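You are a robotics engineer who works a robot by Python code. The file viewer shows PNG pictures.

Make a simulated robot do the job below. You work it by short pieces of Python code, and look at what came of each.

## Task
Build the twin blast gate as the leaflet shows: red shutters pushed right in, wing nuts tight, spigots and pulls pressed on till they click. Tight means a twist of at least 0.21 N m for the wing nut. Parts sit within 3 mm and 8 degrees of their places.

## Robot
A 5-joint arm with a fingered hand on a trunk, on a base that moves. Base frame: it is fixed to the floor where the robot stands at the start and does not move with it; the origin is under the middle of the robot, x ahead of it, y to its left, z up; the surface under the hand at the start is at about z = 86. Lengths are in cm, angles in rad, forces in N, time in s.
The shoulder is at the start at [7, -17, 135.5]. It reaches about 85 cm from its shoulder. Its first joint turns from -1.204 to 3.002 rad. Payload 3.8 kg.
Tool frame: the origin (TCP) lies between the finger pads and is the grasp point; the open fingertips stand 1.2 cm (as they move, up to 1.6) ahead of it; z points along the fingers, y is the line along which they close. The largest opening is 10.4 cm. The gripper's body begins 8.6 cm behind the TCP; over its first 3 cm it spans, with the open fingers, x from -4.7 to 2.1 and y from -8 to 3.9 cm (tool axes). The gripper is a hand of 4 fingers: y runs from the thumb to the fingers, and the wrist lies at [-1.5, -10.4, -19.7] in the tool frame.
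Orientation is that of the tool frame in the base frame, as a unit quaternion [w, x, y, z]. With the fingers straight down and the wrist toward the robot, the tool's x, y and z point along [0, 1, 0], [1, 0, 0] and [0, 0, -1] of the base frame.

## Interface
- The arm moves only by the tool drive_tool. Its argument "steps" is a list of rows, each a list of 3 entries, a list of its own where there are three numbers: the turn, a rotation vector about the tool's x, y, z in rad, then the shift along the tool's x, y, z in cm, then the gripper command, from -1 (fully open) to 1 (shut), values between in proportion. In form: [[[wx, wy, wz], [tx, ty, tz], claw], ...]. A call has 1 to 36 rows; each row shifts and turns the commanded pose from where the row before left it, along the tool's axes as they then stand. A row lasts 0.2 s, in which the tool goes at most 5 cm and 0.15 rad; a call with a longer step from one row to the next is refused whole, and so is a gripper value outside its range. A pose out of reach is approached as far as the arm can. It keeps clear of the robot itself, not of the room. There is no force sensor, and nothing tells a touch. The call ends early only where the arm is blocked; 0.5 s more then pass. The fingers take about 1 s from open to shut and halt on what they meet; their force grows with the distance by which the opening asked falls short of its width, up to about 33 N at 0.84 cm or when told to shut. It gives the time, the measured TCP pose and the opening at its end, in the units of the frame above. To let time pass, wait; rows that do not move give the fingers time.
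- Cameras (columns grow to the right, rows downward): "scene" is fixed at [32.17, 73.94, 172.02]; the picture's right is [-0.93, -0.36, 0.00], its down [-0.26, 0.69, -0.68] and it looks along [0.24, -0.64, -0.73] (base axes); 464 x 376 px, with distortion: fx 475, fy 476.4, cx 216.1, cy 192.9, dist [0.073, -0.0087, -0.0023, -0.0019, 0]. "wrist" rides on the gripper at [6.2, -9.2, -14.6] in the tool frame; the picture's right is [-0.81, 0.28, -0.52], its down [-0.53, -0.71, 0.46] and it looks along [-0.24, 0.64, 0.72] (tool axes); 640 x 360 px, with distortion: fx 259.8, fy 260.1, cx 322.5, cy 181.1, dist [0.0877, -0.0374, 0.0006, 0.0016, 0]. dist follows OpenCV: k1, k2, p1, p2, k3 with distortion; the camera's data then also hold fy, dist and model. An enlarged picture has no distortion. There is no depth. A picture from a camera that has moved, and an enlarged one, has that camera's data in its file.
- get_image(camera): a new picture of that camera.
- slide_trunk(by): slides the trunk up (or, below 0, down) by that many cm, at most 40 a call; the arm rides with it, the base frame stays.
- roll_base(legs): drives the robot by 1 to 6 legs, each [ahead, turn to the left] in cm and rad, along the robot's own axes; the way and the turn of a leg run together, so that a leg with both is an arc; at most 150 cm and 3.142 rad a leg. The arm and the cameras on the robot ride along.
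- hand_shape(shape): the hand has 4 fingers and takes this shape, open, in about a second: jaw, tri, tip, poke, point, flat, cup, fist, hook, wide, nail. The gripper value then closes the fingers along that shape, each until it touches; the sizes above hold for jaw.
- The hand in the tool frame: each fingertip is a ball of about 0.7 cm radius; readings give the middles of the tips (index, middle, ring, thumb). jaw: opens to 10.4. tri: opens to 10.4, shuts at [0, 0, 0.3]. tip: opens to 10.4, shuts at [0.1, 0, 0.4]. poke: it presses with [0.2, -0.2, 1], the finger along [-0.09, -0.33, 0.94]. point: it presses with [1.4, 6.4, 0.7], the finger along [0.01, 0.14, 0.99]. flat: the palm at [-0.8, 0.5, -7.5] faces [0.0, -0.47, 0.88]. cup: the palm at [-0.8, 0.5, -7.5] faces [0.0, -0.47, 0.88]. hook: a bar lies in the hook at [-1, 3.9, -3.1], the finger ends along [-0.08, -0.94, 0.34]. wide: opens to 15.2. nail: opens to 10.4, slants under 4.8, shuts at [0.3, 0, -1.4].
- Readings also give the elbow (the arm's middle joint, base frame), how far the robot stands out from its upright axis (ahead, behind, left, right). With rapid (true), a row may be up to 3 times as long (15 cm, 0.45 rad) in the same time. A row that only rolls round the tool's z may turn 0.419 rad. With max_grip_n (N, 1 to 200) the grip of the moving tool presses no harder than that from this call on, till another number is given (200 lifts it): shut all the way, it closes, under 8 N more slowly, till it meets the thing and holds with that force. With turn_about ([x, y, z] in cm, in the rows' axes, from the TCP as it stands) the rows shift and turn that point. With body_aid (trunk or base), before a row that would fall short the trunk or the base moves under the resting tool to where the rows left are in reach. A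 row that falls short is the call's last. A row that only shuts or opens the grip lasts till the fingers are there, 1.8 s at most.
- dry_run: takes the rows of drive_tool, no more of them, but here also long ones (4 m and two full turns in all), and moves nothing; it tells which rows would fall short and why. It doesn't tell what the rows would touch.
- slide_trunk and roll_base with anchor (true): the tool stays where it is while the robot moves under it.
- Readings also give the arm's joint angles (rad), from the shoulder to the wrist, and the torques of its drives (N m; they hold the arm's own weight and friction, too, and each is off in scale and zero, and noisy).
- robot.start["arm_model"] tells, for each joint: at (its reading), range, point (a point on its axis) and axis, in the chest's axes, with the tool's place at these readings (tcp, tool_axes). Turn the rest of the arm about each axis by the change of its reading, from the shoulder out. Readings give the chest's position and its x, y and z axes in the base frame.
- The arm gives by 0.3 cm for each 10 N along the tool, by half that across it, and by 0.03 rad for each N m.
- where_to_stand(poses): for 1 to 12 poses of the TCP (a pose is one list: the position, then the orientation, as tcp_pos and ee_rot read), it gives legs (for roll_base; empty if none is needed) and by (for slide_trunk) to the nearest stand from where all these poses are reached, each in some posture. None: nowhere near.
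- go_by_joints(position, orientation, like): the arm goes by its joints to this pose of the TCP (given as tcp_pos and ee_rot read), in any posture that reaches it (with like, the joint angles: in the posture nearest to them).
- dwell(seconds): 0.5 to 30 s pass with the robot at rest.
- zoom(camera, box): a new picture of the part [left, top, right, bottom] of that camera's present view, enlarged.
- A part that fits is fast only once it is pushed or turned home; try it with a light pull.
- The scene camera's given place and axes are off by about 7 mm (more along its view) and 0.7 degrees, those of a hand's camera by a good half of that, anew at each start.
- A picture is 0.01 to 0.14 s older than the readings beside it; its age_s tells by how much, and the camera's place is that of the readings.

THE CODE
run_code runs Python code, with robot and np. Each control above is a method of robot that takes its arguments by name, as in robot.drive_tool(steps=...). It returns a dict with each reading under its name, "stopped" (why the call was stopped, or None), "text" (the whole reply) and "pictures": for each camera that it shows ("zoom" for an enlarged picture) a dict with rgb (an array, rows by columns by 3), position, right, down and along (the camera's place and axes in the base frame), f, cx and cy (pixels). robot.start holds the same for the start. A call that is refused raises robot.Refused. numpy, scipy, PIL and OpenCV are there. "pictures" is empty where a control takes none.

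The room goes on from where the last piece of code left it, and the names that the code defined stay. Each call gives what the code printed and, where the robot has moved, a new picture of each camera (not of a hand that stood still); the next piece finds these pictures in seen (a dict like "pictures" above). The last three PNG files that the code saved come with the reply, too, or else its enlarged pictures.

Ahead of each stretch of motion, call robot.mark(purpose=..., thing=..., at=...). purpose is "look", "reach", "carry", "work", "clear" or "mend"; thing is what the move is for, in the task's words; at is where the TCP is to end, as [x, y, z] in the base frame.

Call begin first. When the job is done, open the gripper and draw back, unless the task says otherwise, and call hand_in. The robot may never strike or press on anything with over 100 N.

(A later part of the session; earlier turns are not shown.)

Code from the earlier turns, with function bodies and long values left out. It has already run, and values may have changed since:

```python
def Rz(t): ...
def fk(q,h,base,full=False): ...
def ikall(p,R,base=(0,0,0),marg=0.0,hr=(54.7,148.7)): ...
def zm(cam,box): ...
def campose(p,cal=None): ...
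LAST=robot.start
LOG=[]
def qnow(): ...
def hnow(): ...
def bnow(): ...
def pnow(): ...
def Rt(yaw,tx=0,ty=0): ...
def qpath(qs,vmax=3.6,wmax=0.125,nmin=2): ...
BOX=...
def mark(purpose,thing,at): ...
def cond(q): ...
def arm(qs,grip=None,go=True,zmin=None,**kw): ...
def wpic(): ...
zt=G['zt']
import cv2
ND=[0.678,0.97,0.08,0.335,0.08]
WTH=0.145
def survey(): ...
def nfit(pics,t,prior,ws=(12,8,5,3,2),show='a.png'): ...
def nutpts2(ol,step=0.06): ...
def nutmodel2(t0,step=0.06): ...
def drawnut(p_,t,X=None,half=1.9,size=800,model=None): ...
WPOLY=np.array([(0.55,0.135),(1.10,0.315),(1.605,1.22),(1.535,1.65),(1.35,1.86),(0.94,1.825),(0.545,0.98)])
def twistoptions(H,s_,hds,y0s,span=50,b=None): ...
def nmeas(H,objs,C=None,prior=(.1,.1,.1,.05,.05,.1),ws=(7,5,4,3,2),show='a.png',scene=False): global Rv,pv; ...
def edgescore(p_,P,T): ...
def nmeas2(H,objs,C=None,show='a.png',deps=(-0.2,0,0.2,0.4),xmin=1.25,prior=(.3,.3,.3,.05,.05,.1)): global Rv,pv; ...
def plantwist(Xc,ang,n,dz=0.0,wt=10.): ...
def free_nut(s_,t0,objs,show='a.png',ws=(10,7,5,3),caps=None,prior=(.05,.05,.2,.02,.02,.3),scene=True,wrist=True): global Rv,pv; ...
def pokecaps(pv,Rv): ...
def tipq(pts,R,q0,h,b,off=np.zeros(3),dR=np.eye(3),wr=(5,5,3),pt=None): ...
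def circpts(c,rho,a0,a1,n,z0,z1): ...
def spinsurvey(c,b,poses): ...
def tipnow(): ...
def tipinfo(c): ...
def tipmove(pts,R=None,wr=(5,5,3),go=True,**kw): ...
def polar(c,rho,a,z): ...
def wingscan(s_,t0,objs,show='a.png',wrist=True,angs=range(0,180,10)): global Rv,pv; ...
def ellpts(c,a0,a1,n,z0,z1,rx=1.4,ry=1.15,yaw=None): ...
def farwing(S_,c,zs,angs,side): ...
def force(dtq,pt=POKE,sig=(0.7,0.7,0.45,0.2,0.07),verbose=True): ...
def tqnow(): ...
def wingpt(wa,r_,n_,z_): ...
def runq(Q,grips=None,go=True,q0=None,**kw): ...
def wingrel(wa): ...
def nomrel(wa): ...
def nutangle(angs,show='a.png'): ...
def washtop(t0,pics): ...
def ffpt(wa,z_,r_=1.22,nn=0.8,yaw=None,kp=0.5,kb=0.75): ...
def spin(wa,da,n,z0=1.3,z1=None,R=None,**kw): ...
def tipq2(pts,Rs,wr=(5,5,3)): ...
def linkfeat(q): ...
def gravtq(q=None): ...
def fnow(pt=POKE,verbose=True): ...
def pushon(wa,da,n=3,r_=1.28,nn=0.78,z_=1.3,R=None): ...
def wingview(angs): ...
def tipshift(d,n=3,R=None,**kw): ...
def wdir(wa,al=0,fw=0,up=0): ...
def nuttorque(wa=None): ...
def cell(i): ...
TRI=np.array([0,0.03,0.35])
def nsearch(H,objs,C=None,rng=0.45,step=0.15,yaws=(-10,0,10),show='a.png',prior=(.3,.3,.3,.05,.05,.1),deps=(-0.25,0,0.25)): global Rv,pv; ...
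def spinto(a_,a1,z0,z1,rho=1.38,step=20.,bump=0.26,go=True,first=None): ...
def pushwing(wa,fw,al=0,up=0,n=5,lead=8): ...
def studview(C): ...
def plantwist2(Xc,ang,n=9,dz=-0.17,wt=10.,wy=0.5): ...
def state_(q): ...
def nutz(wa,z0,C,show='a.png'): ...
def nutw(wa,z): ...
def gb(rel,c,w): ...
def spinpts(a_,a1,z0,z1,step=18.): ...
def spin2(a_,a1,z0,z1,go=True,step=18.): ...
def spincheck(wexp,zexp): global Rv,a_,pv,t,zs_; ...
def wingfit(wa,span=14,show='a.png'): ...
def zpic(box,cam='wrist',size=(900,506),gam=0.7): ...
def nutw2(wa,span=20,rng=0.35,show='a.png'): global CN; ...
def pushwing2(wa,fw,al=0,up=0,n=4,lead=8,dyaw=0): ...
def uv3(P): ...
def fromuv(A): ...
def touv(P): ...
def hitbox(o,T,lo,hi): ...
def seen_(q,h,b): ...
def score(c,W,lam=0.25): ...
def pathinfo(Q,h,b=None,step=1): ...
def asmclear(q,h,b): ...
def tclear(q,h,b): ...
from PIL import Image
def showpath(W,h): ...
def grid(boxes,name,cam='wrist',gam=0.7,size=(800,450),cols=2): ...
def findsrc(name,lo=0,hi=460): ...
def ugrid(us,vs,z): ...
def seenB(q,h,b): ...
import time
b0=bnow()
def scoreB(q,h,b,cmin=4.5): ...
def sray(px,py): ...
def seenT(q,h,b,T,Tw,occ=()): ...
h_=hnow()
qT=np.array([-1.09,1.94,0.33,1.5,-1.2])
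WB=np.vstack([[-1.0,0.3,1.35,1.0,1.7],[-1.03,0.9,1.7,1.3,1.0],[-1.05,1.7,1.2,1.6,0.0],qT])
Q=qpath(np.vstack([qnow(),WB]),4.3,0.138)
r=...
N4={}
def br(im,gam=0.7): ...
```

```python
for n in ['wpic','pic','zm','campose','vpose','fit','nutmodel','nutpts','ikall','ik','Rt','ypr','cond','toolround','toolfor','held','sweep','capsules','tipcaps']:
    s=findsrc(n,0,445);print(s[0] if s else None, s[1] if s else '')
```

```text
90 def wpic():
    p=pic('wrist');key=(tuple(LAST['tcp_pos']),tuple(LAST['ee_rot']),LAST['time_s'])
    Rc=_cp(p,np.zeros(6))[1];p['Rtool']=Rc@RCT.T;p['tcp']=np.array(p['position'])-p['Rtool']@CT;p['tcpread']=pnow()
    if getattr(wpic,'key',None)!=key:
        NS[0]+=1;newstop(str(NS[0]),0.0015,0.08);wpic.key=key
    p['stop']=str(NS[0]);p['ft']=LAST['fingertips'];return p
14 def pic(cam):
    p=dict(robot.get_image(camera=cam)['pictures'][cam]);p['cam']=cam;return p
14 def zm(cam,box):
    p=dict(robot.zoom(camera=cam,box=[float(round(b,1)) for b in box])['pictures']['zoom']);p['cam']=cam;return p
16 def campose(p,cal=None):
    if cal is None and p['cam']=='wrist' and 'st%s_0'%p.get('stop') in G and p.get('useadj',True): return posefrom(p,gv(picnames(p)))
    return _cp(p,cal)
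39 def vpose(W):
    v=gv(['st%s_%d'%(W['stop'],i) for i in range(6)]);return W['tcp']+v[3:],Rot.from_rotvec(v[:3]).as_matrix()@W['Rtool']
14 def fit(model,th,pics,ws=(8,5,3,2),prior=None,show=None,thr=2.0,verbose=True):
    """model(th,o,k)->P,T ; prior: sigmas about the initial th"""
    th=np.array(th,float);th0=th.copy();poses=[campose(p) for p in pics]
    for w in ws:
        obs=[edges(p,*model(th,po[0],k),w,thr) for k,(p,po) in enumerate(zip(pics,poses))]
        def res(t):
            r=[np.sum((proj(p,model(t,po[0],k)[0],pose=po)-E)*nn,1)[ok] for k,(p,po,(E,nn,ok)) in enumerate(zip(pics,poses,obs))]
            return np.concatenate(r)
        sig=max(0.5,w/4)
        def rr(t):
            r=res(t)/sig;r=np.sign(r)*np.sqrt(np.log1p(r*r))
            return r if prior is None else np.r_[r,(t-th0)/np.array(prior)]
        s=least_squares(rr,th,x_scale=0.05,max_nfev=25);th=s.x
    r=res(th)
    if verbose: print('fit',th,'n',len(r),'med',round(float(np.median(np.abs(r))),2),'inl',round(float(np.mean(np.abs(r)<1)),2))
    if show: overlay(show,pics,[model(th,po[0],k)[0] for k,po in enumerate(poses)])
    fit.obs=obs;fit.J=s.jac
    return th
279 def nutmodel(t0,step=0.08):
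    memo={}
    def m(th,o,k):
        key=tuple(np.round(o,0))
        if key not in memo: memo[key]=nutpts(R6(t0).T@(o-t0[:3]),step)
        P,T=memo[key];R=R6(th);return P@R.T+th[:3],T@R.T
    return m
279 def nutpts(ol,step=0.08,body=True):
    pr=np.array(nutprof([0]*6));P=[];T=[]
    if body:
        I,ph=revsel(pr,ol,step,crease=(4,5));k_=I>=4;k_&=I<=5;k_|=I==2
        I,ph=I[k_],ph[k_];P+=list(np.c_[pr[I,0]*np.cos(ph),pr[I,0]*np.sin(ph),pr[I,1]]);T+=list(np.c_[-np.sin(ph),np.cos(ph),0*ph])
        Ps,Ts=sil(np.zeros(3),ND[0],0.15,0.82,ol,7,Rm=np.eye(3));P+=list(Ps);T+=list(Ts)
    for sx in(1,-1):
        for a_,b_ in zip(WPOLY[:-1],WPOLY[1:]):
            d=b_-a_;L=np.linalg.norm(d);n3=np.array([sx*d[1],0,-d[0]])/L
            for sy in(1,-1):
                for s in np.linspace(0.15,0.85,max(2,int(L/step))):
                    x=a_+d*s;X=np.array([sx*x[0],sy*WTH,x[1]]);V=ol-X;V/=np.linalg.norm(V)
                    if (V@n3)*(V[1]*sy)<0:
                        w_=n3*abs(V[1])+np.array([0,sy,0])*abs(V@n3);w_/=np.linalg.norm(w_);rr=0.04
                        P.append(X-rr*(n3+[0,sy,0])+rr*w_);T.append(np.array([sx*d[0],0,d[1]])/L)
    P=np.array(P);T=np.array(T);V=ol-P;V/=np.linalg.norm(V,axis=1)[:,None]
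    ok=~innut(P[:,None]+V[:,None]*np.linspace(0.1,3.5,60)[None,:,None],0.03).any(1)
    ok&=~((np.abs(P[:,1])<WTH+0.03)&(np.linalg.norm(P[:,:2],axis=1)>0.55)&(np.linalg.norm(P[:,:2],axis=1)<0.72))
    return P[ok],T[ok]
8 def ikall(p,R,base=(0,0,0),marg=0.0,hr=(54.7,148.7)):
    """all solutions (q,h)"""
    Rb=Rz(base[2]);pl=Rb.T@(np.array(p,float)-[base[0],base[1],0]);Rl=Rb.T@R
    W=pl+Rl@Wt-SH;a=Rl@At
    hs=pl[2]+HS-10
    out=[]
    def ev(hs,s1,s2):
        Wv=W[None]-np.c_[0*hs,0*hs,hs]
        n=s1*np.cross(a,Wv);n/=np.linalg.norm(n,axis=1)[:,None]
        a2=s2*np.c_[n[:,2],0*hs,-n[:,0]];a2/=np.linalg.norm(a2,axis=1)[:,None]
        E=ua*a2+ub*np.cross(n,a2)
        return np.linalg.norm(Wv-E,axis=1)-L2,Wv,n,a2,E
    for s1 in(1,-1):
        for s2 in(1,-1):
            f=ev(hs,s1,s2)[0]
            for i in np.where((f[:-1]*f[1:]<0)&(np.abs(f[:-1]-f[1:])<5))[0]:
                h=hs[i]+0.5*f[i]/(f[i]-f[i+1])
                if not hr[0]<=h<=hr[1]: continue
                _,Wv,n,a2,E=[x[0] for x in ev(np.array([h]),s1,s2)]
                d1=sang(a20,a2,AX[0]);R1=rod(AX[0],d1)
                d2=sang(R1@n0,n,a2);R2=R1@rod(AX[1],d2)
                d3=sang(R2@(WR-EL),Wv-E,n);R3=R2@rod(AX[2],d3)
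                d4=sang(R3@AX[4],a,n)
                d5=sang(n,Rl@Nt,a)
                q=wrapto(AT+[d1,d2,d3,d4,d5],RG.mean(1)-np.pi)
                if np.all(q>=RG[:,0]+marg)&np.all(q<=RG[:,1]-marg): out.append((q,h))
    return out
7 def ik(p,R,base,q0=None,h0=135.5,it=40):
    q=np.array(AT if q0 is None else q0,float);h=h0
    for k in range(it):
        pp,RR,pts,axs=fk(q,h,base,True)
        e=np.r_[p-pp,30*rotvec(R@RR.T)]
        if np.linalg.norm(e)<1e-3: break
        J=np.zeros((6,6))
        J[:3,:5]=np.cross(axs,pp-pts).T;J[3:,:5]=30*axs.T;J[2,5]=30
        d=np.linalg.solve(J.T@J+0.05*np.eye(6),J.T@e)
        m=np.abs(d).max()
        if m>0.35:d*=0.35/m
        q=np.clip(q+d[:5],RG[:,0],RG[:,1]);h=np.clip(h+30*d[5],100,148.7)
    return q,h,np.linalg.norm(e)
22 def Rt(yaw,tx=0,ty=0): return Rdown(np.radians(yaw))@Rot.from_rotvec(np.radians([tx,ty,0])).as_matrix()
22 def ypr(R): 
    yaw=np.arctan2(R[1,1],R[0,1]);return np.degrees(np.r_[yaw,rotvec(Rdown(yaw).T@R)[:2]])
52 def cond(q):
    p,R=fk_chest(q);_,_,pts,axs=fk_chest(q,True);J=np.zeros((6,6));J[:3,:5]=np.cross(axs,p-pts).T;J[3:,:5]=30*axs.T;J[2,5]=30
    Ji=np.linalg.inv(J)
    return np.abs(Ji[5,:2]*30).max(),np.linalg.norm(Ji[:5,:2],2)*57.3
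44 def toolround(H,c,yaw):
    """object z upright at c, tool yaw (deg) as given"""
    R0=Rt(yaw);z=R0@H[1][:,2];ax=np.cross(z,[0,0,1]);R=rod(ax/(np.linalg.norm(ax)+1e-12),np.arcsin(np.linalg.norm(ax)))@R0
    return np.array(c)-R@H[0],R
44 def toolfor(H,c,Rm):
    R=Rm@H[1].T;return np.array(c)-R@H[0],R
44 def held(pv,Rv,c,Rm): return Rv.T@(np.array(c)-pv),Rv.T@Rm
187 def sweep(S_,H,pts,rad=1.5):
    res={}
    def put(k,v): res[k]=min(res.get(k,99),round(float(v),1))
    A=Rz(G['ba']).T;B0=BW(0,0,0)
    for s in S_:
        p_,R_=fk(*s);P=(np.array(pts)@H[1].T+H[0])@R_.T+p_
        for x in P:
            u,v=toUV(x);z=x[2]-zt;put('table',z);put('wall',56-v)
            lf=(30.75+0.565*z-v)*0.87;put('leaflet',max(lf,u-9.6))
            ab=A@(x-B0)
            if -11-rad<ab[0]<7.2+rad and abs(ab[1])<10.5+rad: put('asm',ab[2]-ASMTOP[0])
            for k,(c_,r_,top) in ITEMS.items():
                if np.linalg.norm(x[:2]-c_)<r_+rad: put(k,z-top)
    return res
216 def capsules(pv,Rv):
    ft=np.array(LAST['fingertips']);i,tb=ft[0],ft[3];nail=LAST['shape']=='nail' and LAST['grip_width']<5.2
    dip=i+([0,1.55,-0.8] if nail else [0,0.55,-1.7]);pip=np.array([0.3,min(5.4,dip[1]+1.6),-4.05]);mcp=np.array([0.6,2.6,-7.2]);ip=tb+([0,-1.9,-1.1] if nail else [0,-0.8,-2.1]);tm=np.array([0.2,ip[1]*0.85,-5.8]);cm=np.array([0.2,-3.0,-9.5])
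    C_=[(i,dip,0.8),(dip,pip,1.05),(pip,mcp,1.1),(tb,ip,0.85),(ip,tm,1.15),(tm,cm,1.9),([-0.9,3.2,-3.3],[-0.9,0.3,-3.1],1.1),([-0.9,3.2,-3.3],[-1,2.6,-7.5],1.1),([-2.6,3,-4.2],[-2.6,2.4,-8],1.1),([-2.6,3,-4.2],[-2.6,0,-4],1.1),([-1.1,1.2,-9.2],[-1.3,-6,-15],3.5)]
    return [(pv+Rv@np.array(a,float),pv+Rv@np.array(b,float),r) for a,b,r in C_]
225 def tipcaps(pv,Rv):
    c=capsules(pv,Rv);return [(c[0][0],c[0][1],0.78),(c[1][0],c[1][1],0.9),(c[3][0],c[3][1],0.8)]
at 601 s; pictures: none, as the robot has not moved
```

```python
W4=wpic()
def backz(p,px,z):
    o,R=campose(p);d=R@np.array([(px[0]-p['cx'])/p['f'],(px[1]-p['cy'])/p.get('fy',p['f']),1]);return o+d*(z-o[2])/d[2]
for k in N4: N4[k]['cam']='wrist';N4[k]['stop']=W4['stop'];N4[k]['tcp']=W4['tcp']
c_=N4['close'];w_=N4['wide'];f_=N4['far']
for nm,p,px,z in [('nut',c_,(630/2,347/2),zt+0.95),('wingA',c_,(712/2,272/2),zt+1.8),('wingB',c_,(558/2,421/2),zt+1.8),('plate back',w_,(306/2,313/2),zt+0.2),('front corner',w_,(977/2,215/2),zt+0.2),('table corner',w_,(81/2,87/2),zt),('table edge',w_,(730/2,1/2),zt),('top corner',w_,(503/2,432/2),zt+26.3),('top corner f',w_,(520/2,432/2),zt+26.5),('rib',w_,(415/2,607/2),zt+0.2),
   ('far table back',f_,(268/2,670/2),zt),('far table front',f_,(1122/2,428/2),zt),('spigF top',f_,(1004/2,497/2),zt+5.4),('left top',f_,(415/2,612/2),zt+26.4)]:
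    X=backz(p,px,z);print(nm,X.round(2),touv(X)[0].round(2))
print('spigF',touv([57.64,37.35,zt]))
print(ND,WPOLY,WTH)
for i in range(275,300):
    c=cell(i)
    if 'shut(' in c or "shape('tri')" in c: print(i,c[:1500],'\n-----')
```

```text
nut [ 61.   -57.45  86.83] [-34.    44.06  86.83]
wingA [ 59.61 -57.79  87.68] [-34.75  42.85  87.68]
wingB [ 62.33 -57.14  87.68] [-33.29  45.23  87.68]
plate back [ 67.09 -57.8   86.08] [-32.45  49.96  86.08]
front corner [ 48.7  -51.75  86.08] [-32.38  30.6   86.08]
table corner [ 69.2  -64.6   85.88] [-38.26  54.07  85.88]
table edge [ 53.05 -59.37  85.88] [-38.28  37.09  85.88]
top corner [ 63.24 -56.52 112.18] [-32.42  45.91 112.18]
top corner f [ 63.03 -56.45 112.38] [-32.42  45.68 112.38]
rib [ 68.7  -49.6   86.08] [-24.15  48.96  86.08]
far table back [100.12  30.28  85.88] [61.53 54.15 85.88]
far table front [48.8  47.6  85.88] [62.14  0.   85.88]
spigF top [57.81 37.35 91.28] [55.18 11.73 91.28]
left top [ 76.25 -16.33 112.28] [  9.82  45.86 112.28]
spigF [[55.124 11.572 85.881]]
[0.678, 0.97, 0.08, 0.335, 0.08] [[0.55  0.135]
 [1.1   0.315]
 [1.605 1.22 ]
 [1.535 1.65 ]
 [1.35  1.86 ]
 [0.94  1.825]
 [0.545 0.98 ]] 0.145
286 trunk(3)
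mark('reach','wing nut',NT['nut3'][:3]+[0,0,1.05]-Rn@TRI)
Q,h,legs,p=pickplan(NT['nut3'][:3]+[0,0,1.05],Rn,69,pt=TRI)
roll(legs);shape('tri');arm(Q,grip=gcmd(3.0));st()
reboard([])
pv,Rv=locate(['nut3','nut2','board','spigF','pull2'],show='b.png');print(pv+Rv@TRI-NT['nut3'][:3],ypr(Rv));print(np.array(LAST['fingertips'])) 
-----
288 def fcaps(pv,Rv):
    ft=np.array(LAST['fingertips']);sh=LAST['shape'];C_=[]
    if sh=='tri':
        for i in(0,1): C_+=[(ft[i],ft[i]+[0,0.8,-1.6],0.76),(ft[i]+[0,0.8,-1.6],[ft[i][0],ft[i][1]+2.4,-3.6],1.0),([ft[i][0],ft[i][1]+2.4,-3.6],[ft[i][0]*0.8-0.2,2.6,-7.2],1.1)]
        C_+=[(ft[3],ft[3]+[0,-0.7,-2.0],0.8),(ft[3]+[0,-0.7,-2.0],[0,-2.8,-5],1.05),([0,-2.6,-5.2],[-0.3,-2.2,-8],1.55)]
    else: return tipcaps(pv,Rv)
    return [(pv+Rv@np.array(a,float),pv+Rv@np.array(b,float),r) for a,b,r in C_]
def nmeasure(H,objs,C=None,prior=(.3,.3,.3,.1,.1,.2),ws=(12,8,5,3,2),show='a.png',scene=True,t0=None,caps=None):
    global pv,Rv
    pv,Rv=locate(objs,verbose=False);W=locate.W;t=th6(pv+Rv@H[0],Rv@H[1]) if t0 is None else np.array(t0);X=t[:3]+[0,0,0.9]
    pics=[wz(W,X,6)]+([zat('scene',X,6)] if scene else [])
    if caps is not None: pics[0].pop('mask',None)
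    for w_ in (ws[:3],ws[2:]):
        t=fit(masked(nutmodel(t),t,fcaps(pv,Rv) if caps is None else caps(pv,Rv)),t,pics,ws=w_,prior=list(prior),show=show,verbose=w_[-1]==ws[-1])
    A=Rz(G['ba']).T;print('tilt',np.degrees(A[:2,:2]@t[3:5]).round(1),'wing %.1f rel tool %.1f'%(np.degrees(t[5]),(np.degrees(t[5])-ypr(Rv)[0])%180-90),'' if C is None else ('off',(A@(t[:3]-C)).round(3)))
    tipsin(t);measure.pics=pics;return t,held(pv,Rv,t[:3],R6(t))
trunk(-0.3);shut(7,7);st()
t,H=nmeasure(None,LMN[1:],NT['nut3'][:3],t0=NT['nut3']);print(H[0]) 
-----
at 601 s; pictures: none, as the robot has not moved
```

```python
S1=zm('scene',[280,0,464,150]);S2=zm('scene',[300,120,464,280])
Image.fromarray(cv2.resize(br(S1['rgb']),None,fx=3,fy=3,interpolation=cv2.INTER_CUBIC)).save('a.png')
Image.fromarray(cv2.resize(br(S2['rgb']),None,fx=2,fy=2,interpolation=cv2.INTER_CUBIC)).save('b.png')
print(S1['rgb'].shape,S2['rgb'].shape)
Image.fromarray(cv2.resize(br(N4['full']['rgb']),None,fx=2,fy=2,interpolation=cv2.INTER_CUBIC)).save('c.png')
```

```text
(380, 464, 3) (380, 464, 3)
at 601 s; pictures: a.png, b.png, c.png
```

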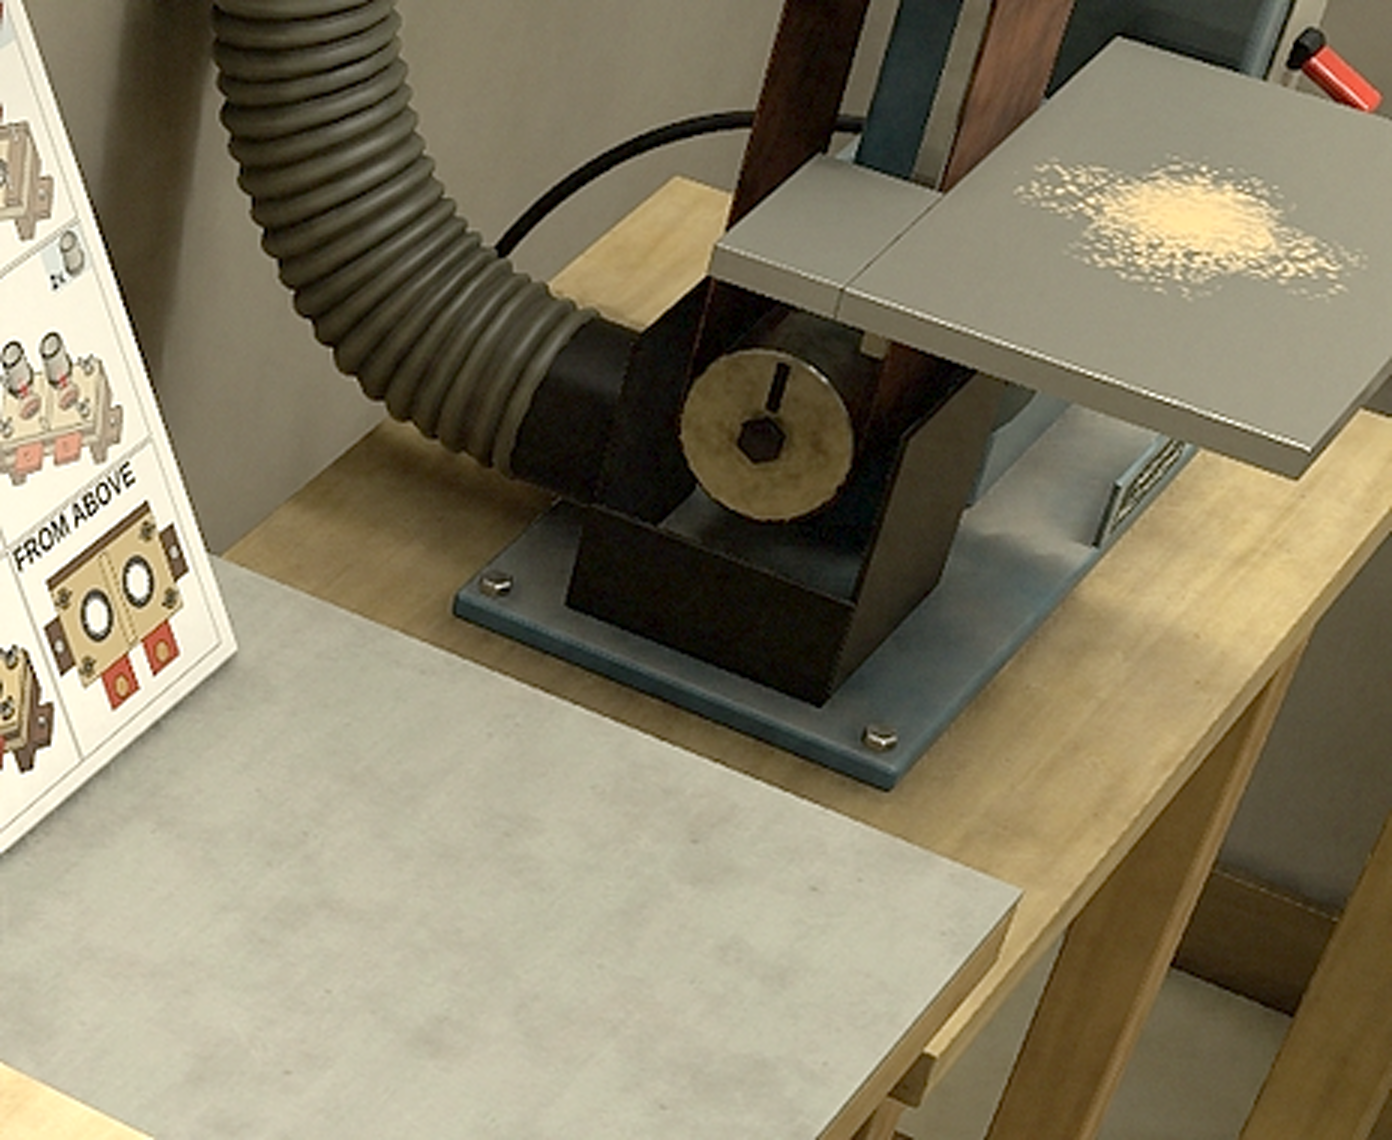

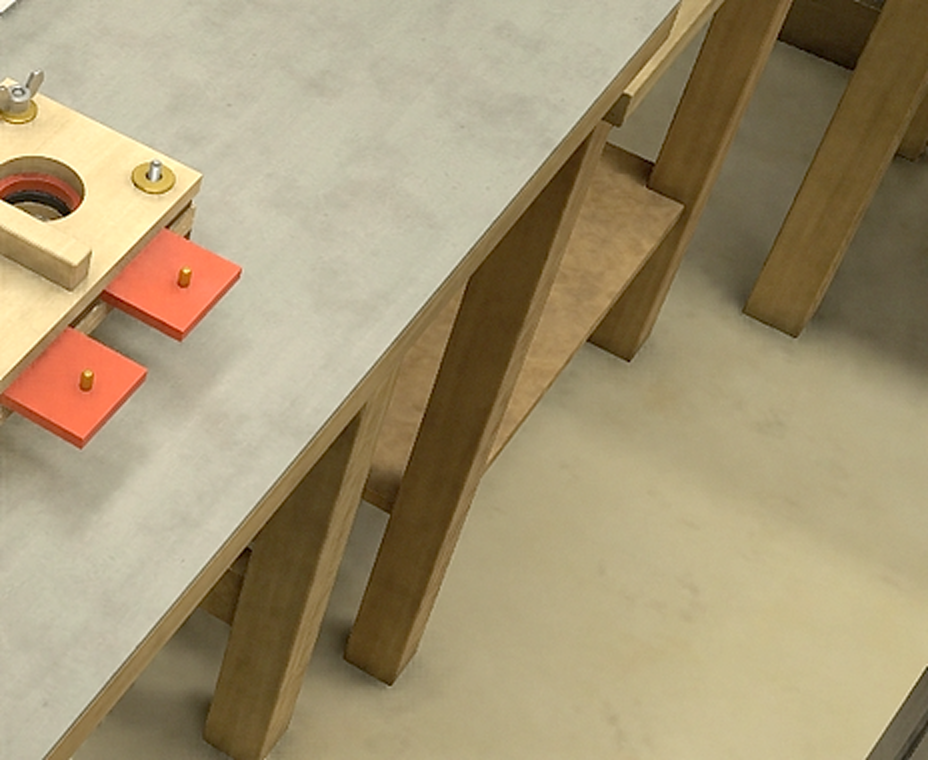

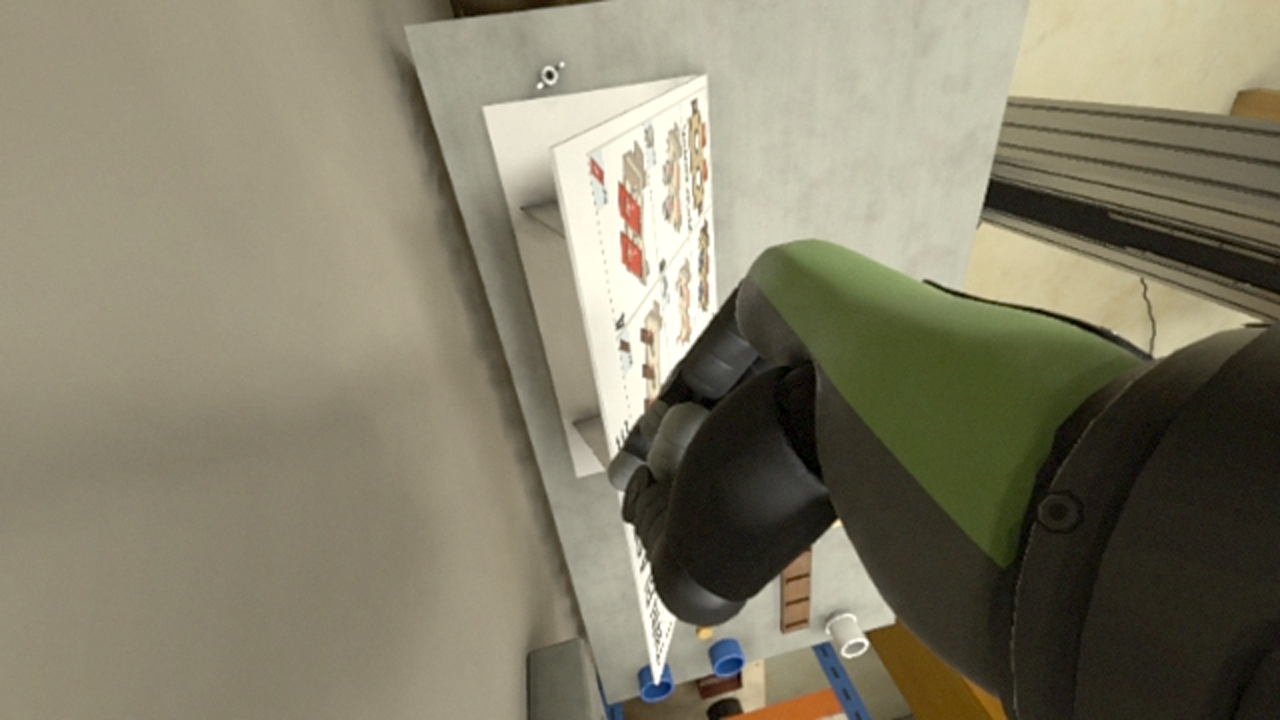

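```python
def rayuv(p,px):
    o,R=campose(p);d=R@np.array([(px[0]-p['cx'])/p['f'],(px[1]-p['cy'])/p.get('fy',p['f']),1]);return touv(o)[0],touv(o+d)[0]-touv(o)[0]
def hit(p,px,ax,val,s=3):
    o,d=rayuv(p,(px[0]/s,px[1]/s));return (o+d*(val-o[ax])/d[ax]).round(1)
print('leg',hit(S2,(391,684),2,0,2),hit(S2,(345,657),2,0,2),hit(S2,(630,360),2,0,2),'tableleg',hit(S2,(205,738),2,0,2))
print('table corner',hit(S1,(1022,890),2,zt))
for v in (53,54,55,56): print('bench back',v,hit(S1,(222,552),1,v),hit(S1,(680,178),1,v))
for zb in (72,75,78):
    print('zb',zb,'corner',hit(S1,(935,1058),2,zb),'teal',hit(S1,(455,615),2,zb),hit(S1,(890,790),2,zb),'box',hit(S1,(567,603),2,zb+1.5),hit(S1,(826,705),2,zb+1.5),hit(S1,(940,590),2,zb+1.5))
```

```text
leg [-46.5   4.    0. ] [-46.5   8.7  -0. ] [-97.5   4.    0. ] tableleg [-30.9  14.1   0. ]
table corner [-38.5  -0.   85.9]
bench back 53 [-75.6  53.   59.7] [-130.    53.    58.9]
bench back 54 [-77.7  54.   58.2] [-132.7   54.    57.5]
bench back 55 [-79.7  55.   56.8] [-135.4   55.    56. ]
bench back 56 [-81.7  56.   55.3] [-138.2   56.    54.5]
zb 72 corner [-45.1   2.2  72. ] teal [-60.8  33.2  72. ] [-60.9  11.4  72. ] box [-62.8  28.7  73.5] [-62.9  15.8  73.5] [-74.7  15.6  73.5]
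zb 75 corner [-41.3   1.4  75. ] teal [-56.5  31.5  75. ] [-56.7  10.3  75. ] box [-58.4  27.1  76.5] [-58.5  14.6  76.5] [-69.9  14.4  76.5]
zb 78 corner [-37.5   0.6  78. ] teal [-52.2  29.7  78. ] [-52.4   9.2  78. ] box [-54.   25.5  79.5] [-54.1  13.4  79.5] [-65.2  13.2  79.5]
at 601 s; pictures: none, as the robot has not moved
```

```python
for ub_ in (-59,-61.5):
    X=hit(S1,(940,192),0,ub_);print('belt front',X,'pulley',hit(S1,(762,440),0,ub_+0.5),'table',hit(S1,(714,248),2,X[2]),hit(S1,(1310,450),2,X[2]),hit(S1,(825,155),2,X[2]),'belt back',hit(S1,(782,5),0,ub_),hit(S1,(732,220),0,ub_))
    uh=ub_-5
    print(' hose',[hit(S1,px,0,uh) for px in [(550,400),(430,340),(350,240),(315,120),(305,10)]],'edges',hit(S1,(215,10),0,uh),hit(S1,(395,10),0,uh))
```

```text
belt front [-59.   16.6  99.7] pulley [-58.5  20.6  87.3] table [-49.4  21.5  99.7] [-49.8  -1.7  99.7] [-58.9  21.4  99.7] belt back [-59.   24.7 104.8] [-59.   24.4  95.8]
 hose [array([-64. ,  32.3,  82.2]), array([-64. ,  38.6,  82.9]), array([-64. ,  43.4,  86.2]), array([-64. ,  46.2,  91.2]), array([-64. ,  47.6,  95.9])] edges [-64.   52.   94.5] [-64.   43.3  97.2]
belt front [-61.5  17.3  98.4] pulley [-61.   21.4  85.8] table [-51.8  22.3  98.4] [-52.1  -1.3  98.4] [-61.4  22.2  98.4] belt back [-61.5  25.6 103.6] [-61.5  25.3  94.5]
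 hose [array([-66.5,  33.3,  80.7]), array([-66.5,  39.7,  81.4]), array([-66.5,  44.6,  84.8]), array([-66.5,  47.4,  89.8]), array([-66.5,  48.8,  94.6])] edges [-66.5  53.3  93.2] [-66.5  44.5  95.9]
at 601 s; pictures: none, as the robot has not moved
```

```python
BOX['hose']=([-75,28,74],[-58,56,220]);BOX['sandbelt']=([-85,12,80],[-54,32,150]);BOX['sandbench']=([-110,1,0],[-42.5,43,74.5])
N4P=np.array([61.0,-57.45,zt]);N4A=13.4
def capsph(a,b,r,n=4): return [(np.array(a,float)+(np.array(b,float)-np.array(a,float))*t,r) for t in np.linspace(0,1,n)]
def trisph(w=3.0):
    y=w/2+0.7;S=[]
    for x in (0.86,-0.86):
        S+=capsph([x,y,0.35],[x,y+0.8,-1.25],0.8,3)+capsph([x,y+0.8,-1.25],[x,y+2.4,-3.6],1.05,3)+capsph([x,y+2.4,-3.6],[x*0.8-0.2,2.6,-7.2],1.2,3)
    S+=capsph([0,-y,0.3],[0,-y-0.7,-1.7],0.85,3)+capsph([0,-y-0.7,-1.7],[0,-3.4,-5],1.15,3)+capsph([0,-3.0,-5.2],[-0.3,-3,-8.5],2.0,3)
    S+=capsph([-2.8,3,-4.2],[-2.8,2.4,-8],1.4,3)+capsph([-2.8,3,-4.2],[-2.8,0,-4],1.3,3)
    S+=[(np.array(c,float),r) for c,r in [((0.2,2,-8.5),2.1),((-2.8,2,-8.5),2.1),((-1.3,-0.5,-10),3.6),((-1.3,-3,-11.5),3.9),((-1.4,-6.5,-14.5),4.3),((6.6,-10,-15.8),3.0),((3,-10,-18),2.5),((-1.5,-10.45,-19.7),5.5)]]
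    return np.array([c for c,r in S]),np.array([r for c,r in S])
TSC,TSR=trisph()
SH0=np.array([-32.42,30.6,zt+0.2]);SE2=np.array([0,15.2,26.2]);SL2=np.linalg.norm(SE2);SE2=SE2/SL2
def leafd(C,r):
    D=C-SH0;near=np.clip(D[:,0],0,42.3)[:,None]*np.array([1.,0,0])+np.clip(D@SE2,0,SL2)[:,None]*SE2
    d=np.linalg.norm(D-near,axis=1)-r-0.2
    beh=(D[:,1]>0.58*D[:,2])&(D[:,2]<26)&(D[:,1]<19)
    return np.where(beh,np.minimum(d,np.abs(C[:,0]+24.15)-r),d)
def handclear(p,R,det=False):
    C=touv(TSC@R.T+p);o={'leaf':leafd(C,TSR).min(),'wall':(56-C[:,1]-TSR).min()}
    for n in ('hose','sandbelt','sandtab'):
        lo,hi=BOX[n];o[n]=(np.linalg.norm(np.maximum(np.maximum(np.array(lo)-C,C-np.array(hi)),0),axis=1)-TSR).min()
    k=TSC[:,2]<-3;o['table']=(C[k,2]-TSR[k]-zt).min()
    return o if det else min(o.values())
def armclear(q,h,b,det=False):
    p,R,pts,_=fk(q,h,b,True);C=[pts[3]+t*(pts[2]-pts[3]) for t in (0,0.15,0.3,0.45,0.6,0.8,1)]+[pts[2]+t*(pts[1]-pts[2]) for t in (0.33,0.66,1)];r=np.array([5.5]*6+[7,6.5,6.5,7]);C=touv(np.array(C))
    o={'leafA':leafd(C,r).min()}
    for n in ('hose','sandbelt','sandtab','table','wall'):
        lo,hi=BOX[n];o[n+'A']=(np.linalg.norm(np.maximum(np.maximum(np.array(lo)-C,C-np.array(hi)),0),axis=1)-r).min()
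    return o if det else min(o.values())
XG=N4P+[0,0,1.0]
print('hand clearance at grasp: rows yaw, best over tilt limits 0/10/20/30')
for yw in range(-120,150,15):
    row=[]
    for lim in (0,10,20,30):
        bst=max(((handclear(XG-Rt(yw,tx,ty)@TRI,Rt(yw,tx,ty)),tx,ty) for tx in range(-30,31,5) for ty in range(-30,31,5) if np.hypot(tx,ty)<=lim+0.1))
        row.append('%5.1f(%3d,%3d)'%bst)
    print(yw,*row)
```

```text
hand clearance at grasp: rows yaw, best over tilt limits 0/10/20/30
-120  -4.8(  0,  0)  -3.1( -5,  0)  -2.2( 10,-10)  -1.9(-25,  0)
-105  -5.1(  0,  0)  -3.5(  5,  5)  -2.7( 10,-15)  -1.9(-25,-15)
-90  -3.6(  0,  0)  -3.3( 10,  0)  -2.7(  5, 15)  -1.0( 25, 15)
-75  -4.2(  0,  0)  -2.6(  0, 10)  -2.1(  0, 20)  -0.8(  5, 25)
-60  -3.3(  0,  0)  -2.0(  0, 10)  -0.6(  0, 20)   0.7(  0, 30)
-45  -2.7(  0,  0)  -1.2(  0, 10)   0.8(  0, 20)   2.1(  0, 30)
-30  -2.0(  0,  0)   0.1(  0, 10)   2.3(  0, 20)   2.5(  0, 25)
-15  -0.7(  0,  0)   1.5(  0, 10)   2.8(  0, 20)   2.8(  0, 20)
0   0.6(  0,  0)   2.8(  0, 10)   3.2(  0, 15)   3.2(  0, 15)
15   1.6(  0,  0)   3.5(  0, 10)   3.5(  0, 10)   3.5(  0, 10)
30   2.3(  0,  0)   3.5(  0, 10)   3.5(  0, 10)   3.5(  0, 10)
45   3.0(  0,  0)   3.5(  0,  5)   3.5(  0,  5)   3.5(  0,  5)
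60   3.5(  0,  0)   3.5(  0,  5)   3.5(  0,  5)   3.5(  0,  5)
75   3.5(  0,  0)   3.5(  0,  0)   3.5(  0,  0)   3.5(  0,  0)
90   1.8(  0,  0)   3.0(  0, -5)   3.0(  0, -5)   3.0(  0, -5)
105  -0.5(  0,  0)   2.4(  0,-10)   2.6( -5,-15)   2.7(-10,-20)
120  -2.4(  0,  0)   0.4( 10,  0)   2.3(  0,-20)   2.5(  0,-25)
135  -3.6(  0,  0)  -0.3( 10,  0)   1.3( 10,-15)   2.0(  5,-25)
at 601 s; pictures: none, as the robot has not moved
```

```python
t_=time.time();sol=[]
print('base now',touv(np.r_[bnow()[:2],0]))
for yw in (60,75,85,95):
  R_=Rt(yw,0,-5 if yw>90 else 0);p_=XG-R_@TRI
  for bu in range(-60,10,6):
    for bv in (-25.5,-29,-33):
      for hd in range(-70,130,10):
        b=np.r_[fromuv([bu,bv,0])[0,:2],np.radians(hd)]
        for q,h in ikall(p_,R_,b,marg=0.07,hr=(80,146)):
            c=armclear(q,h,b)
            if c>1.5: sol.append((yw,bu,bv,hd,q,h,c,cond(q)))
print(len(sol),time.time()-t_)
for yw in (60,75,85,95):
    S_=[s for s in sol if s[0]==yw];print(yw,len(S_))
    for s in sorted(S_,key=lambda s:-min(s[6],6)+0.5*s[7][0]+0.1*s[7][1]+0.02*abs(s[1]))[:8]: print('  ',s[1:4],s[4].round(2),'h %.1f clr %.1f'%(s[5],s[6]),np.round(s[7],1))
```

```text
base now [[  2.421 -33.193   0.   ]]
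196 1.5022156238555908
60 67
   (-18, -25.5, 40) [-0.98  1.46  0.8   0.98  1.18] h 127.8 clr 6.0 [1.3 4.2]
   (-12, -25.5, 30) [-0.97  1.64  0.78  1.1   1.21] h 122.0 clr 6.1 [1.6 5. ]
   (-12, -25.5, 20) [-0.91  1.88  0.91  1.08  1.31] h 115.8 clr 5.8 [1.5 5.4]
   (-24, -29, 50) [-0.95  1.39  0.61  1.06  1.25] h 126.9 clr 6.2 [1.7 5. ]
   (-24, -25.5, 60) [-0.93  1.13  0.47  1.1   1.13] h 133.1 clr 5.8 [1.6 4.7]
   (-18, -25.5, 50) [-0.97  1.27  0.56  1.12  1.13] h 129.8 clr 5.7 [1.7 4.8]
   (-18, -29, 40) [-0.96  1.55  0.64  1.14  1.26] h 122.0 clr 6.1 [2.  5.7]
   (-30, -29, 60) [-0.93  1.25  0.53  1.04  1.25] h 130.1 clr 6.0 [1.7 4.8]
75 53
   (-18, -25.5, 30) [-0.99  1.77  0.84  1.18  1.12] h 119.4 clr 4.4 [1.6 5.1]
   (-24, -25.5, 50) [-1.02  1.39  0.67  1.16  1.03] h 127.8 clr 4.4 [1.5 4.7]
   (-18, -25.5, 40) [-1.03  1.55  0.68  1.24  1.04] h 123.5 clr 4.4 [1.7 5.2]
   (-24, -25.5, 40) [-1.01  1.6   0.86  1.06  1.1 ] h 125.0 clr 4.1 [1.3 4.3]
   (-30, -25.5, 60) [-0.99  1.26  0.6   1.13  1.04] h 130.8 clr 4.4 [1.5 4.6]
   (-36, -25.5, 70) [-0.95  1.14  0.48  1.15  1.07] h 132.5 clr 4.4 [1.6 4.8]
   (-30, -29, 50) [-0.98  1.53  0.66  1.17  1.17] h 123.4 clr 4.4 [1.8 5.3]
   (-24, -25.5, 60) [-1.    1.21  0.4   1.34  1.  ] h 128.0 clr 4.4 [2.1 6.1]
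85 39
   (-24, -25.5, 30) [-0.97  1.89  0.91  1.21  1.09] h 116.8 clr 2.6 [1.5 5.3]
   (-24, -25.5, 40) [-1.04  1.66  0.79  1.23  1.  ] h 122.4 clr 2.6 [1.5 4.9]
   (-30, -25.5, 50) [-1.04  1.51  0.77  1.16  1.  ] h 126.3 clr 2.6 [1.4 4.6]
   (-36, -25.5, 60) [-1.02  1.38  0.7   1.13  1.02] h 128.8 clr 2.6 [1.4 4.5]
   (-24, -25.5, 50) [-1.06  1.45  0.6   1.32  0.94] h 124.8 clr 2.6 [1.8 5.5]
   (-18, -25.5, 30) [-1.01  1.83  0.75  1.36  1.02] h 116.2 clr 2.6 [2.  6.3]
   (-30, -25.5, 60) [-1.04  1.32  0.55  1.29  0.95] h 127.7 clr 2.6 [1.8 5.3]
   (-42, -25.5, 70) [-0.99  1.26  0.58  1.15  1.05] h 130.2 clr 2.6 [1.6 4.7]
95 37
   (-24, -25.5, 30) [-0.98  1.9   0.91  1.24  0.9 ] h 116.9 clr 2.6 [1.5 5.2]
   (-24, -25.5, 40) [-1.05  1.67  0.79  1.26  0.81] h 122.5 clr 2.6 [1.5 5. ]
   (-30, -25.5, 50) [-1.05  1.52  0.77  1.19  0.81] h 126.3 clr 2.6 [1.4 4.6]
   (-36, -25.5, 60) [-1.04  1.39  0.71  1.16  0.83] h 128.8 clr 2.6 [1.4 4.5]
   (-24, -25.5, 50) [-1.08  1.46  0.61  1.35  0.74] h 124.8 clr 2.6 [1.8 5.5]
   (-18, -25.5, 30) [-1.03  1.83  0.74  1.39  0.82] h 116.4 clr 2.6 [2.  6.3]
   (-30, -25.5, 60) [-1.06  1.32  0.56  1.32  0.76] h 127.7 clr 2.6 [1.7 5.3]
   (-42, -25.5, 70) [-1.01  1.27  0.59  1.18  0.86] h 130.1 clr 2.6 [1.6 4.8]
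at 601 s; pictures: none, as the robot has not moved
```

```python
for n in ['moveto','aimtips','gcmd','shape','shut','hold_grip','nudge','plan2','route','legend','st','upd','mark','dqfor','tipsin','tipmove','tipq2','tipshift','free_nut']:
    s=findsrc(n,0,445);print(s[0] if s else None, s[1] if s else '')
print({k:v for k,v in LAST.items() if k not in('text','pictures')})
Wf=N4['full'];Wf['dist']=None
for px in [(617,55),(639,57),(639,47)]:
    n_=cv2.undistortPoints(np.array([[px]],float),np.array([[259.8,0,322.5],[0,260.1,181.1],[0,0,1]]),np.array([0.0877,-0.0374,0.0006,0.0016,0]))[0,0]
    print(touv(backz(Wf,(n_[0]*259.8+322.5,n_[1]*260.1+181.1),0)).round(0))
```

```text
73 def moveto(pv,Rv,p,R,grip=None,nmin=3,**kw):
    """bring x, y and orientation from the seen pose to (p,R) by the arm; returns the z still to go"""
    q,ep,er=dqfor(np.r_[(p-pv)[:2],0],rotvec(R@Rv.T),wr=(30,30,30),wp=(1,1,0.003))
    arm(q,grip=grip,nmin=nmin,**kw);return p[2]-(pv[2]-ep[2])
151 def aimtips(pv,Rv,M,R,mid=None,**kw):
    mid=tipmid() if mid is None else np.array(mid)
    return moveto(pv,Rv,np.array(M)-R@mid,R,**kw)
22 def gcmd(w): return float(np.clip(1-2*w/10.4,-1,1))
22 def shape(s):
    GRIP[0]=-1.0;return upd(robot.hand_shape(shape=s))
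81 def shut(f,n=7):
    GRIP[0]=1.0;return upd(robot.drive_tool(steps=[[[0,0,0],[0,0,0],1.0]]*n,max_grip_n=f))
142 def hold_grip(w,n=6,**kw):
    GRIP[0]=gcmd(w);return upd(robot.drive_tool(steps=[[[0,0,0],[0,0,0],gcmd(w)]]*n,**kw))
238 def nudge(t,C,zgoal,gain=1.0,R=None):
    d=C+[0,0,zgoal]-t[:3];d[:2]*=gain
    if R is None: dz=moveto(pv,Rv,pv+d,Rv)
    else: dz=moveto(pv,Rv,t[:3]+d-R@Rv.T@(t[:3]-pv),R)
    trunk(dz);st()
93 def plan2(poses,first=np.radians(np.arange(-60,61,6.)),ds=np.arange(-30,31,3.),last=(0,),top=5,minclear_=3.0,pen=None,wq=1.0,marg=0.07,b0=None,q0=None,vmax=-25.0):
    b0=bnow() if b0 is None else b0;q0=qnow() if q0 is None else q0;out=[]
    for a1 in first:
      for d in ds:
        for a2 in last:
            legs=[l for l in[(0,a1),(d,a2)] if abs(l[0])+abs(l[1])>1e-6]
            B=legpath(b0,legs,3) if legs else [b0]
            if any(toUV(b)[1]>vmax or not -8<toUV(b)[0]<45 for b in B): continue
            b=B[-1]
            for k,(p,R) in enumerate(poses):
                for q,h in ikall(p,R,b,marg=marg,hr=(100,141)):
                    out.append([qcost(q,h)+0.04*abs(d)+0.8*(abs(a1)+abs(a2))+wq*np.linalg.norm(q-q0)+0.4*len(legs)+(pen[k] if pen else 0),legs,None,k,q,h,b])
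    out.sort(key=lambda x:x[0]);res=[]
    for o in out:
        m,who=minclear([(o[4],o[5],o[6]),(o[4],o[5]+8,o[6])])
        if m<minclear_: continue
        res.append(o);print('c %.2f'%o[0],[(round(float(d)),round(np.degrees(a))) for d,a in o[1]],'pose',o[3],ypr(poses[o[3]][1]).round(0),o[4],'h %.1f'%o[5],'uv',toUV(o[6]).round(0),'hd %.0f'%np.degrees(o[6][2]),'cond',np.round(cond(o[4]),1),'clear %.1f'%m,who)
        if len(res)>=top: break
    return res
93 def route(legs,q,h=None,drop=0,rad=6,q0=None,b0=None):
    out=[]
    for f in('roll','arm'):
        S_=states(legs,q,f,h,q0,b0);m,who=minclear(S_);out.append('%s first: %.1f %s %s'%(f,m,who,lowclear(S_,drop,rad)))
    print(' | '.join(out),'| z end %.1f'%fk(*S_[-1])[0][2])
52 def legend(b,d,a):
    ch=d*np.sinc(a/2/np.pi);return np.array([b[0]+ch*np.cos(b[2]+a/2),b[1]+ch*np.sin(b[2]+a/2),b[2]+a])
22 def st():
    p,R=fk(qnow(),hnow(),bnow())
    print('t',LAST['time_s'],'tcp',pnow(),'ypr',ypr(Rnow()),'w',LAST['grip_width'],'q',qnow(),'h',hnow(),'base',np.r_[bnow()[:2],np.degrees(bnow()[2])],'moderr',pnow()-p,rotvec(Rnow()@R.T),'tq',np.array(LAST['joint torques'])[JI])
22 def upd(r):
    global LAST
    LAST=r;LOG.append({k:v for k,v in r.items() if k not in('pictures','text')})
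    if r['stopped']: print('STOPPED:',r['stopped'])
    return r
22 def mark(purpose,thing,at): robot.mark(purpose=purpose,thing=thing,at=[round(float(x),1) for x in at])
56 def dqfor(dp,dr=(0,0,0),wr=(3,3,3),q=None,wp=(1,1,1)):
    q0=qnow() if q is None else q;h,b=hnow(),bnow();p0,R0=fk(q0,h,b);pt=p0+dp;Rt_=Rot.from_rotvec(dr).as_matrix()@R0;q=q0.copy()
    Wm=np.r_[wp,wr]
    for _ in range(12):
        p,R,pts,axs=fk(q,h,b,True);J=np.vstack([np.cross(axs,p-pts).T,axs.T]);e=np.r_[pt-p,rotvec(Rt_@R.T)]
        q=q+np.linalg.lstsq(J*Wm[:,None],e*Wm,rcond=None)[0]
    p,R=fk(q,h,b);return q,pt-p,np.degrees(rotvec(Rt_@R.T))
185 def tipsin(t,idx=(0,1,3)):
    ft=np.array(LAST['fingertips']);T=((ft[list(idx)]@Rv.T+pv)-t[:3])@R6(t);print('tips in part frame',T.round(2).tolist());return T
310 def tipmove(pts,R=None,wr=(5,5,3),go=True,**kw):
    q0,h,b=qnow(),hnow(),bnow();p0,R0=fk(q0,h,b);Q,dev=tipq(pts,Rv if R is None else R,q0,h,b,off=pv-p0,dR=Rv@R0.T,wr=wr)
    print('dev',np.abs(dev).max(0).round(2),'step %.2f'%np.abs(np.diff(np.vstack([q0,Q]),axis=0)).max())
    if go: runq(Q,**kw)
    return Q
332 def tipq2(pts,Rs,wr=(5,5,3)):
    q0,h,b=qnow(),hnow(),bnow();p0,R0=fk(q0,h,b);Q=[];D=[];q=q0
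    for X,R in zip(pts,Rs):
        q_,d_=tipq([X],R,q,h,b,off=pv-p0,dR=Rv@R0.T,wr=wr);q=q_[0];Q.append(q);D.append(d_[0])
    return np.array(Q),np.array(D)
339 def tipshift(d,n=3,R=None,**kw):
    X=tipnow();tipmove([X+np.array(d)*s for s in np.linspace(0,1,n+1)[1:]],R=Rv if R is None else R,**kw);st()
304 def free_nut(s_,t0,objs,show='a.png',ws=(10,7,5,3),caps=None,prior=(.05,.05,.2,.02,.02,.3),scene=True,wrist=True):
    global pv,Rv
    pv,Rv=locate(objs,verbose=False);X=t0[:3]+[0,0,0.9];pics=([wz(locate.W,X,6)] if wrist else [])+([zat('scene',X,6)] if scene else []);t=np.array(t0)
    for p_ in pics: p_.pop('mask',None)
    cp=(caps or pokecaps)(pv,Rv)
    t=fit(masked(nutmodel(t,0.06),t,cp),t,pics,ws=ws,prior=list(prior),verbose=False);t=fit(masked(nutmodel2(t),t,cp),t,pics,ws=(3,2),prior=list(prior))
    if show: Image.fromarray(np.hstack([drawnut(p_,t,half=3.2,model=nutmodel) for p_ in pics])).save(show)
    print('nut off',(Rz(G['ba']).T@(t[:3]-BW(*STUD[s_],HS))).round(3),'tilt',np.degrees(t[3:5]).round(1),'wing %.1f'%np.degrees(t[5]));measure.pics=pics;return t
{'stopped': None, 'time_s': 600.8, 'tcp_pos': [65.29, -47.5, 122.8], 'ee_rot': [-0.474, 0.713, -0.488, 0.169], 'grip_width': 0.0, 'shape': 'poke', 'fingertips': [[0.21, 0.03, 0.38], [-0.93, -0.44, -4.6], [-2.49, -0.64, -5.51], [0.58, -0.37, -4.15]], 'joint angles': [-1.091, 1.944, 0.0, 0.318, 0.0, 1.513, -1.192], 'joint torques': [8.42, 8.54, -0.73, -4.25, -0.08, -0.04, 0.24], 'elbow': [35.28, -36.14, 142.31], "joints allow a turn about the tool's z of": [0.0, 0.0], 'trunk travel left (down, up)': [-84.6, 9.4], 'robot x, y, heading': [-1.27, 1.38, 0.403], 'stands out': [43.8, 27.2, 30.9, 83.2], 'chest position': [-1.22, 1.06, 139.11], 'chest axes': [[0.9215, 0.3883, 0.0001], [-0.3883, 0.9215, 0.0004], [0.0001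, -0.0004, 1.0]]}
[[   6. -156.    0.]]
[[   9. -174.    0.]]
[[   3. -171.    0.]]
at 601 s; pictures: none, as the robot has not moved
```

```python
S3=zm('scene',[300,250,464,376]);Image.fromarray(cv2.resize(br(S3['rgb']),None,fx=2,fy=2,interpolation=cv2.INTER_CUBIC)).save('a.png');print(S3['rgb'].shape)
print(sorted({(tuple(l['stands out'])) for l in LOG},key=lambda x:x[0])[:4], min(l['stands out'][1] for l in LOG),min(l['stands out'][2] for l in LOG),min(l['stands out'][3] for l in LOG))
B_=np.array([l['robot x, y, heading'] for l in LOG]);U_=touv(np.c_[B_[:,:2],0*B_[:,0]]);seen_b=np.unique(np.c_[U_[:,:2].round(0),np.degrees(B_[:,2]).round(-1)],axis=0);print(seen_b[:30].tolist())
```

```text
(380, 464, 3)
[(27.2, 27.2, 30.9, 34.9), (27.2, 27.2, 30.9, 39.0), (30.2, 27.2, 30.9, 52.4), (30.2, 27.2, 30.9, 52.5)] 27.2 30.9 34.9
[[2.0, -34.0, 40.0], [2.0, -33.0, -20.0], [2.0, -33.0, -10.0], [2.0, -33.0, 40.0], [2.0, -33.0, 50.0], [2.0, -33.0, 60.0], [2.0, -33.0, 70.0], [2.0, -33.0, 80.0], [2.0, -32.0, 0.0], [2.0, -32.0, 30.0], [3.0, -34.0, 20.0], [3.0, -34.0, 30.0], [3.0, -33.0, -10.0], [3.0, -33.0, 10.0], [3.0, -33.0, 20.0], [3.0, -33.0, 30.0], [3.0, -33.0, 50.0], [3.0, -33.0, 60.0], [3.0, -33.0, 70.0], [5.0, -28.0, 30.0], [9.0, -26.0, 30.0], [10.0, -27.0, 70.0], [12.0, -26.0, 30.0], [12.0, -26.0, 60.0], [12.0, -25.0, 70.0]]
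at 601 s; pictures: a.png
```

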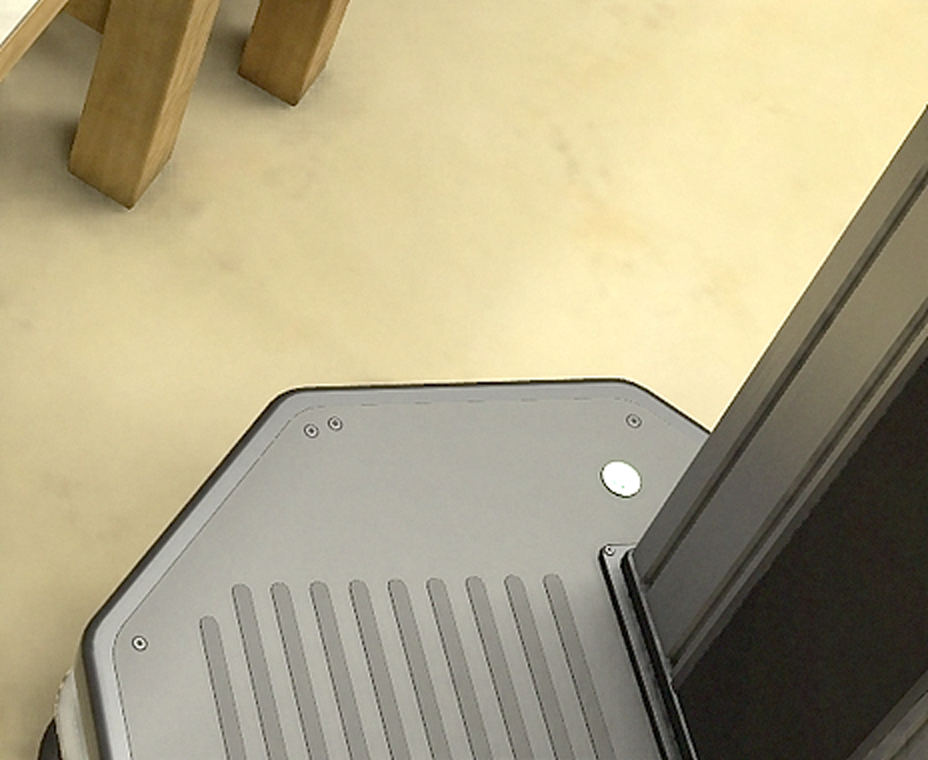

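```python
b0=bnow()
for zb in (20,25,30):
    print(zb,[(Rz(b0[2]).T@(backz(S3,(px[0]/2,px[1]/2),zb)-np.r_[b0[:2],0]))[:2].round(1) for px in [(85,635),(288,390),(625,380),(710,435)]])
print('table leg',[hit(S3,px,2,0,2) for px in [(70,170),(130,208),(170,160)]],'bench leg',[hit(S3,px,2,0,2) for px in [(240,75),(295,105),(325,68)]])
```

```text
20 [array([ 23.7, -12.2]), array([  8.6, -27.1]), array([-12.2, -27.1]), array([-16.2, -23.3])]
25 [array([ 24.8, -10. ]), array([ 10.2, -24.5]), array([ -9.9, -24.4]), array([-13.7, -20.8])]
30 [array([25.9, -7.8]), array([ 11.9, -21.8]), array([ -7.6, -21.8]), array([-11.3, -18.2])]
table leg [array([-30.8,  14.1,   0. ]), array([-30.8,   9. ,   0. ]), array([-36.2,   8.8,   0. ])] bench leg [array([-46.2,   8.5,   0. ]), array([-46.3,   4. ,   0. ]), array([-50.8,   3.8,   0. ])]
at 601 s; pictures: none, as the robot has not moved
```

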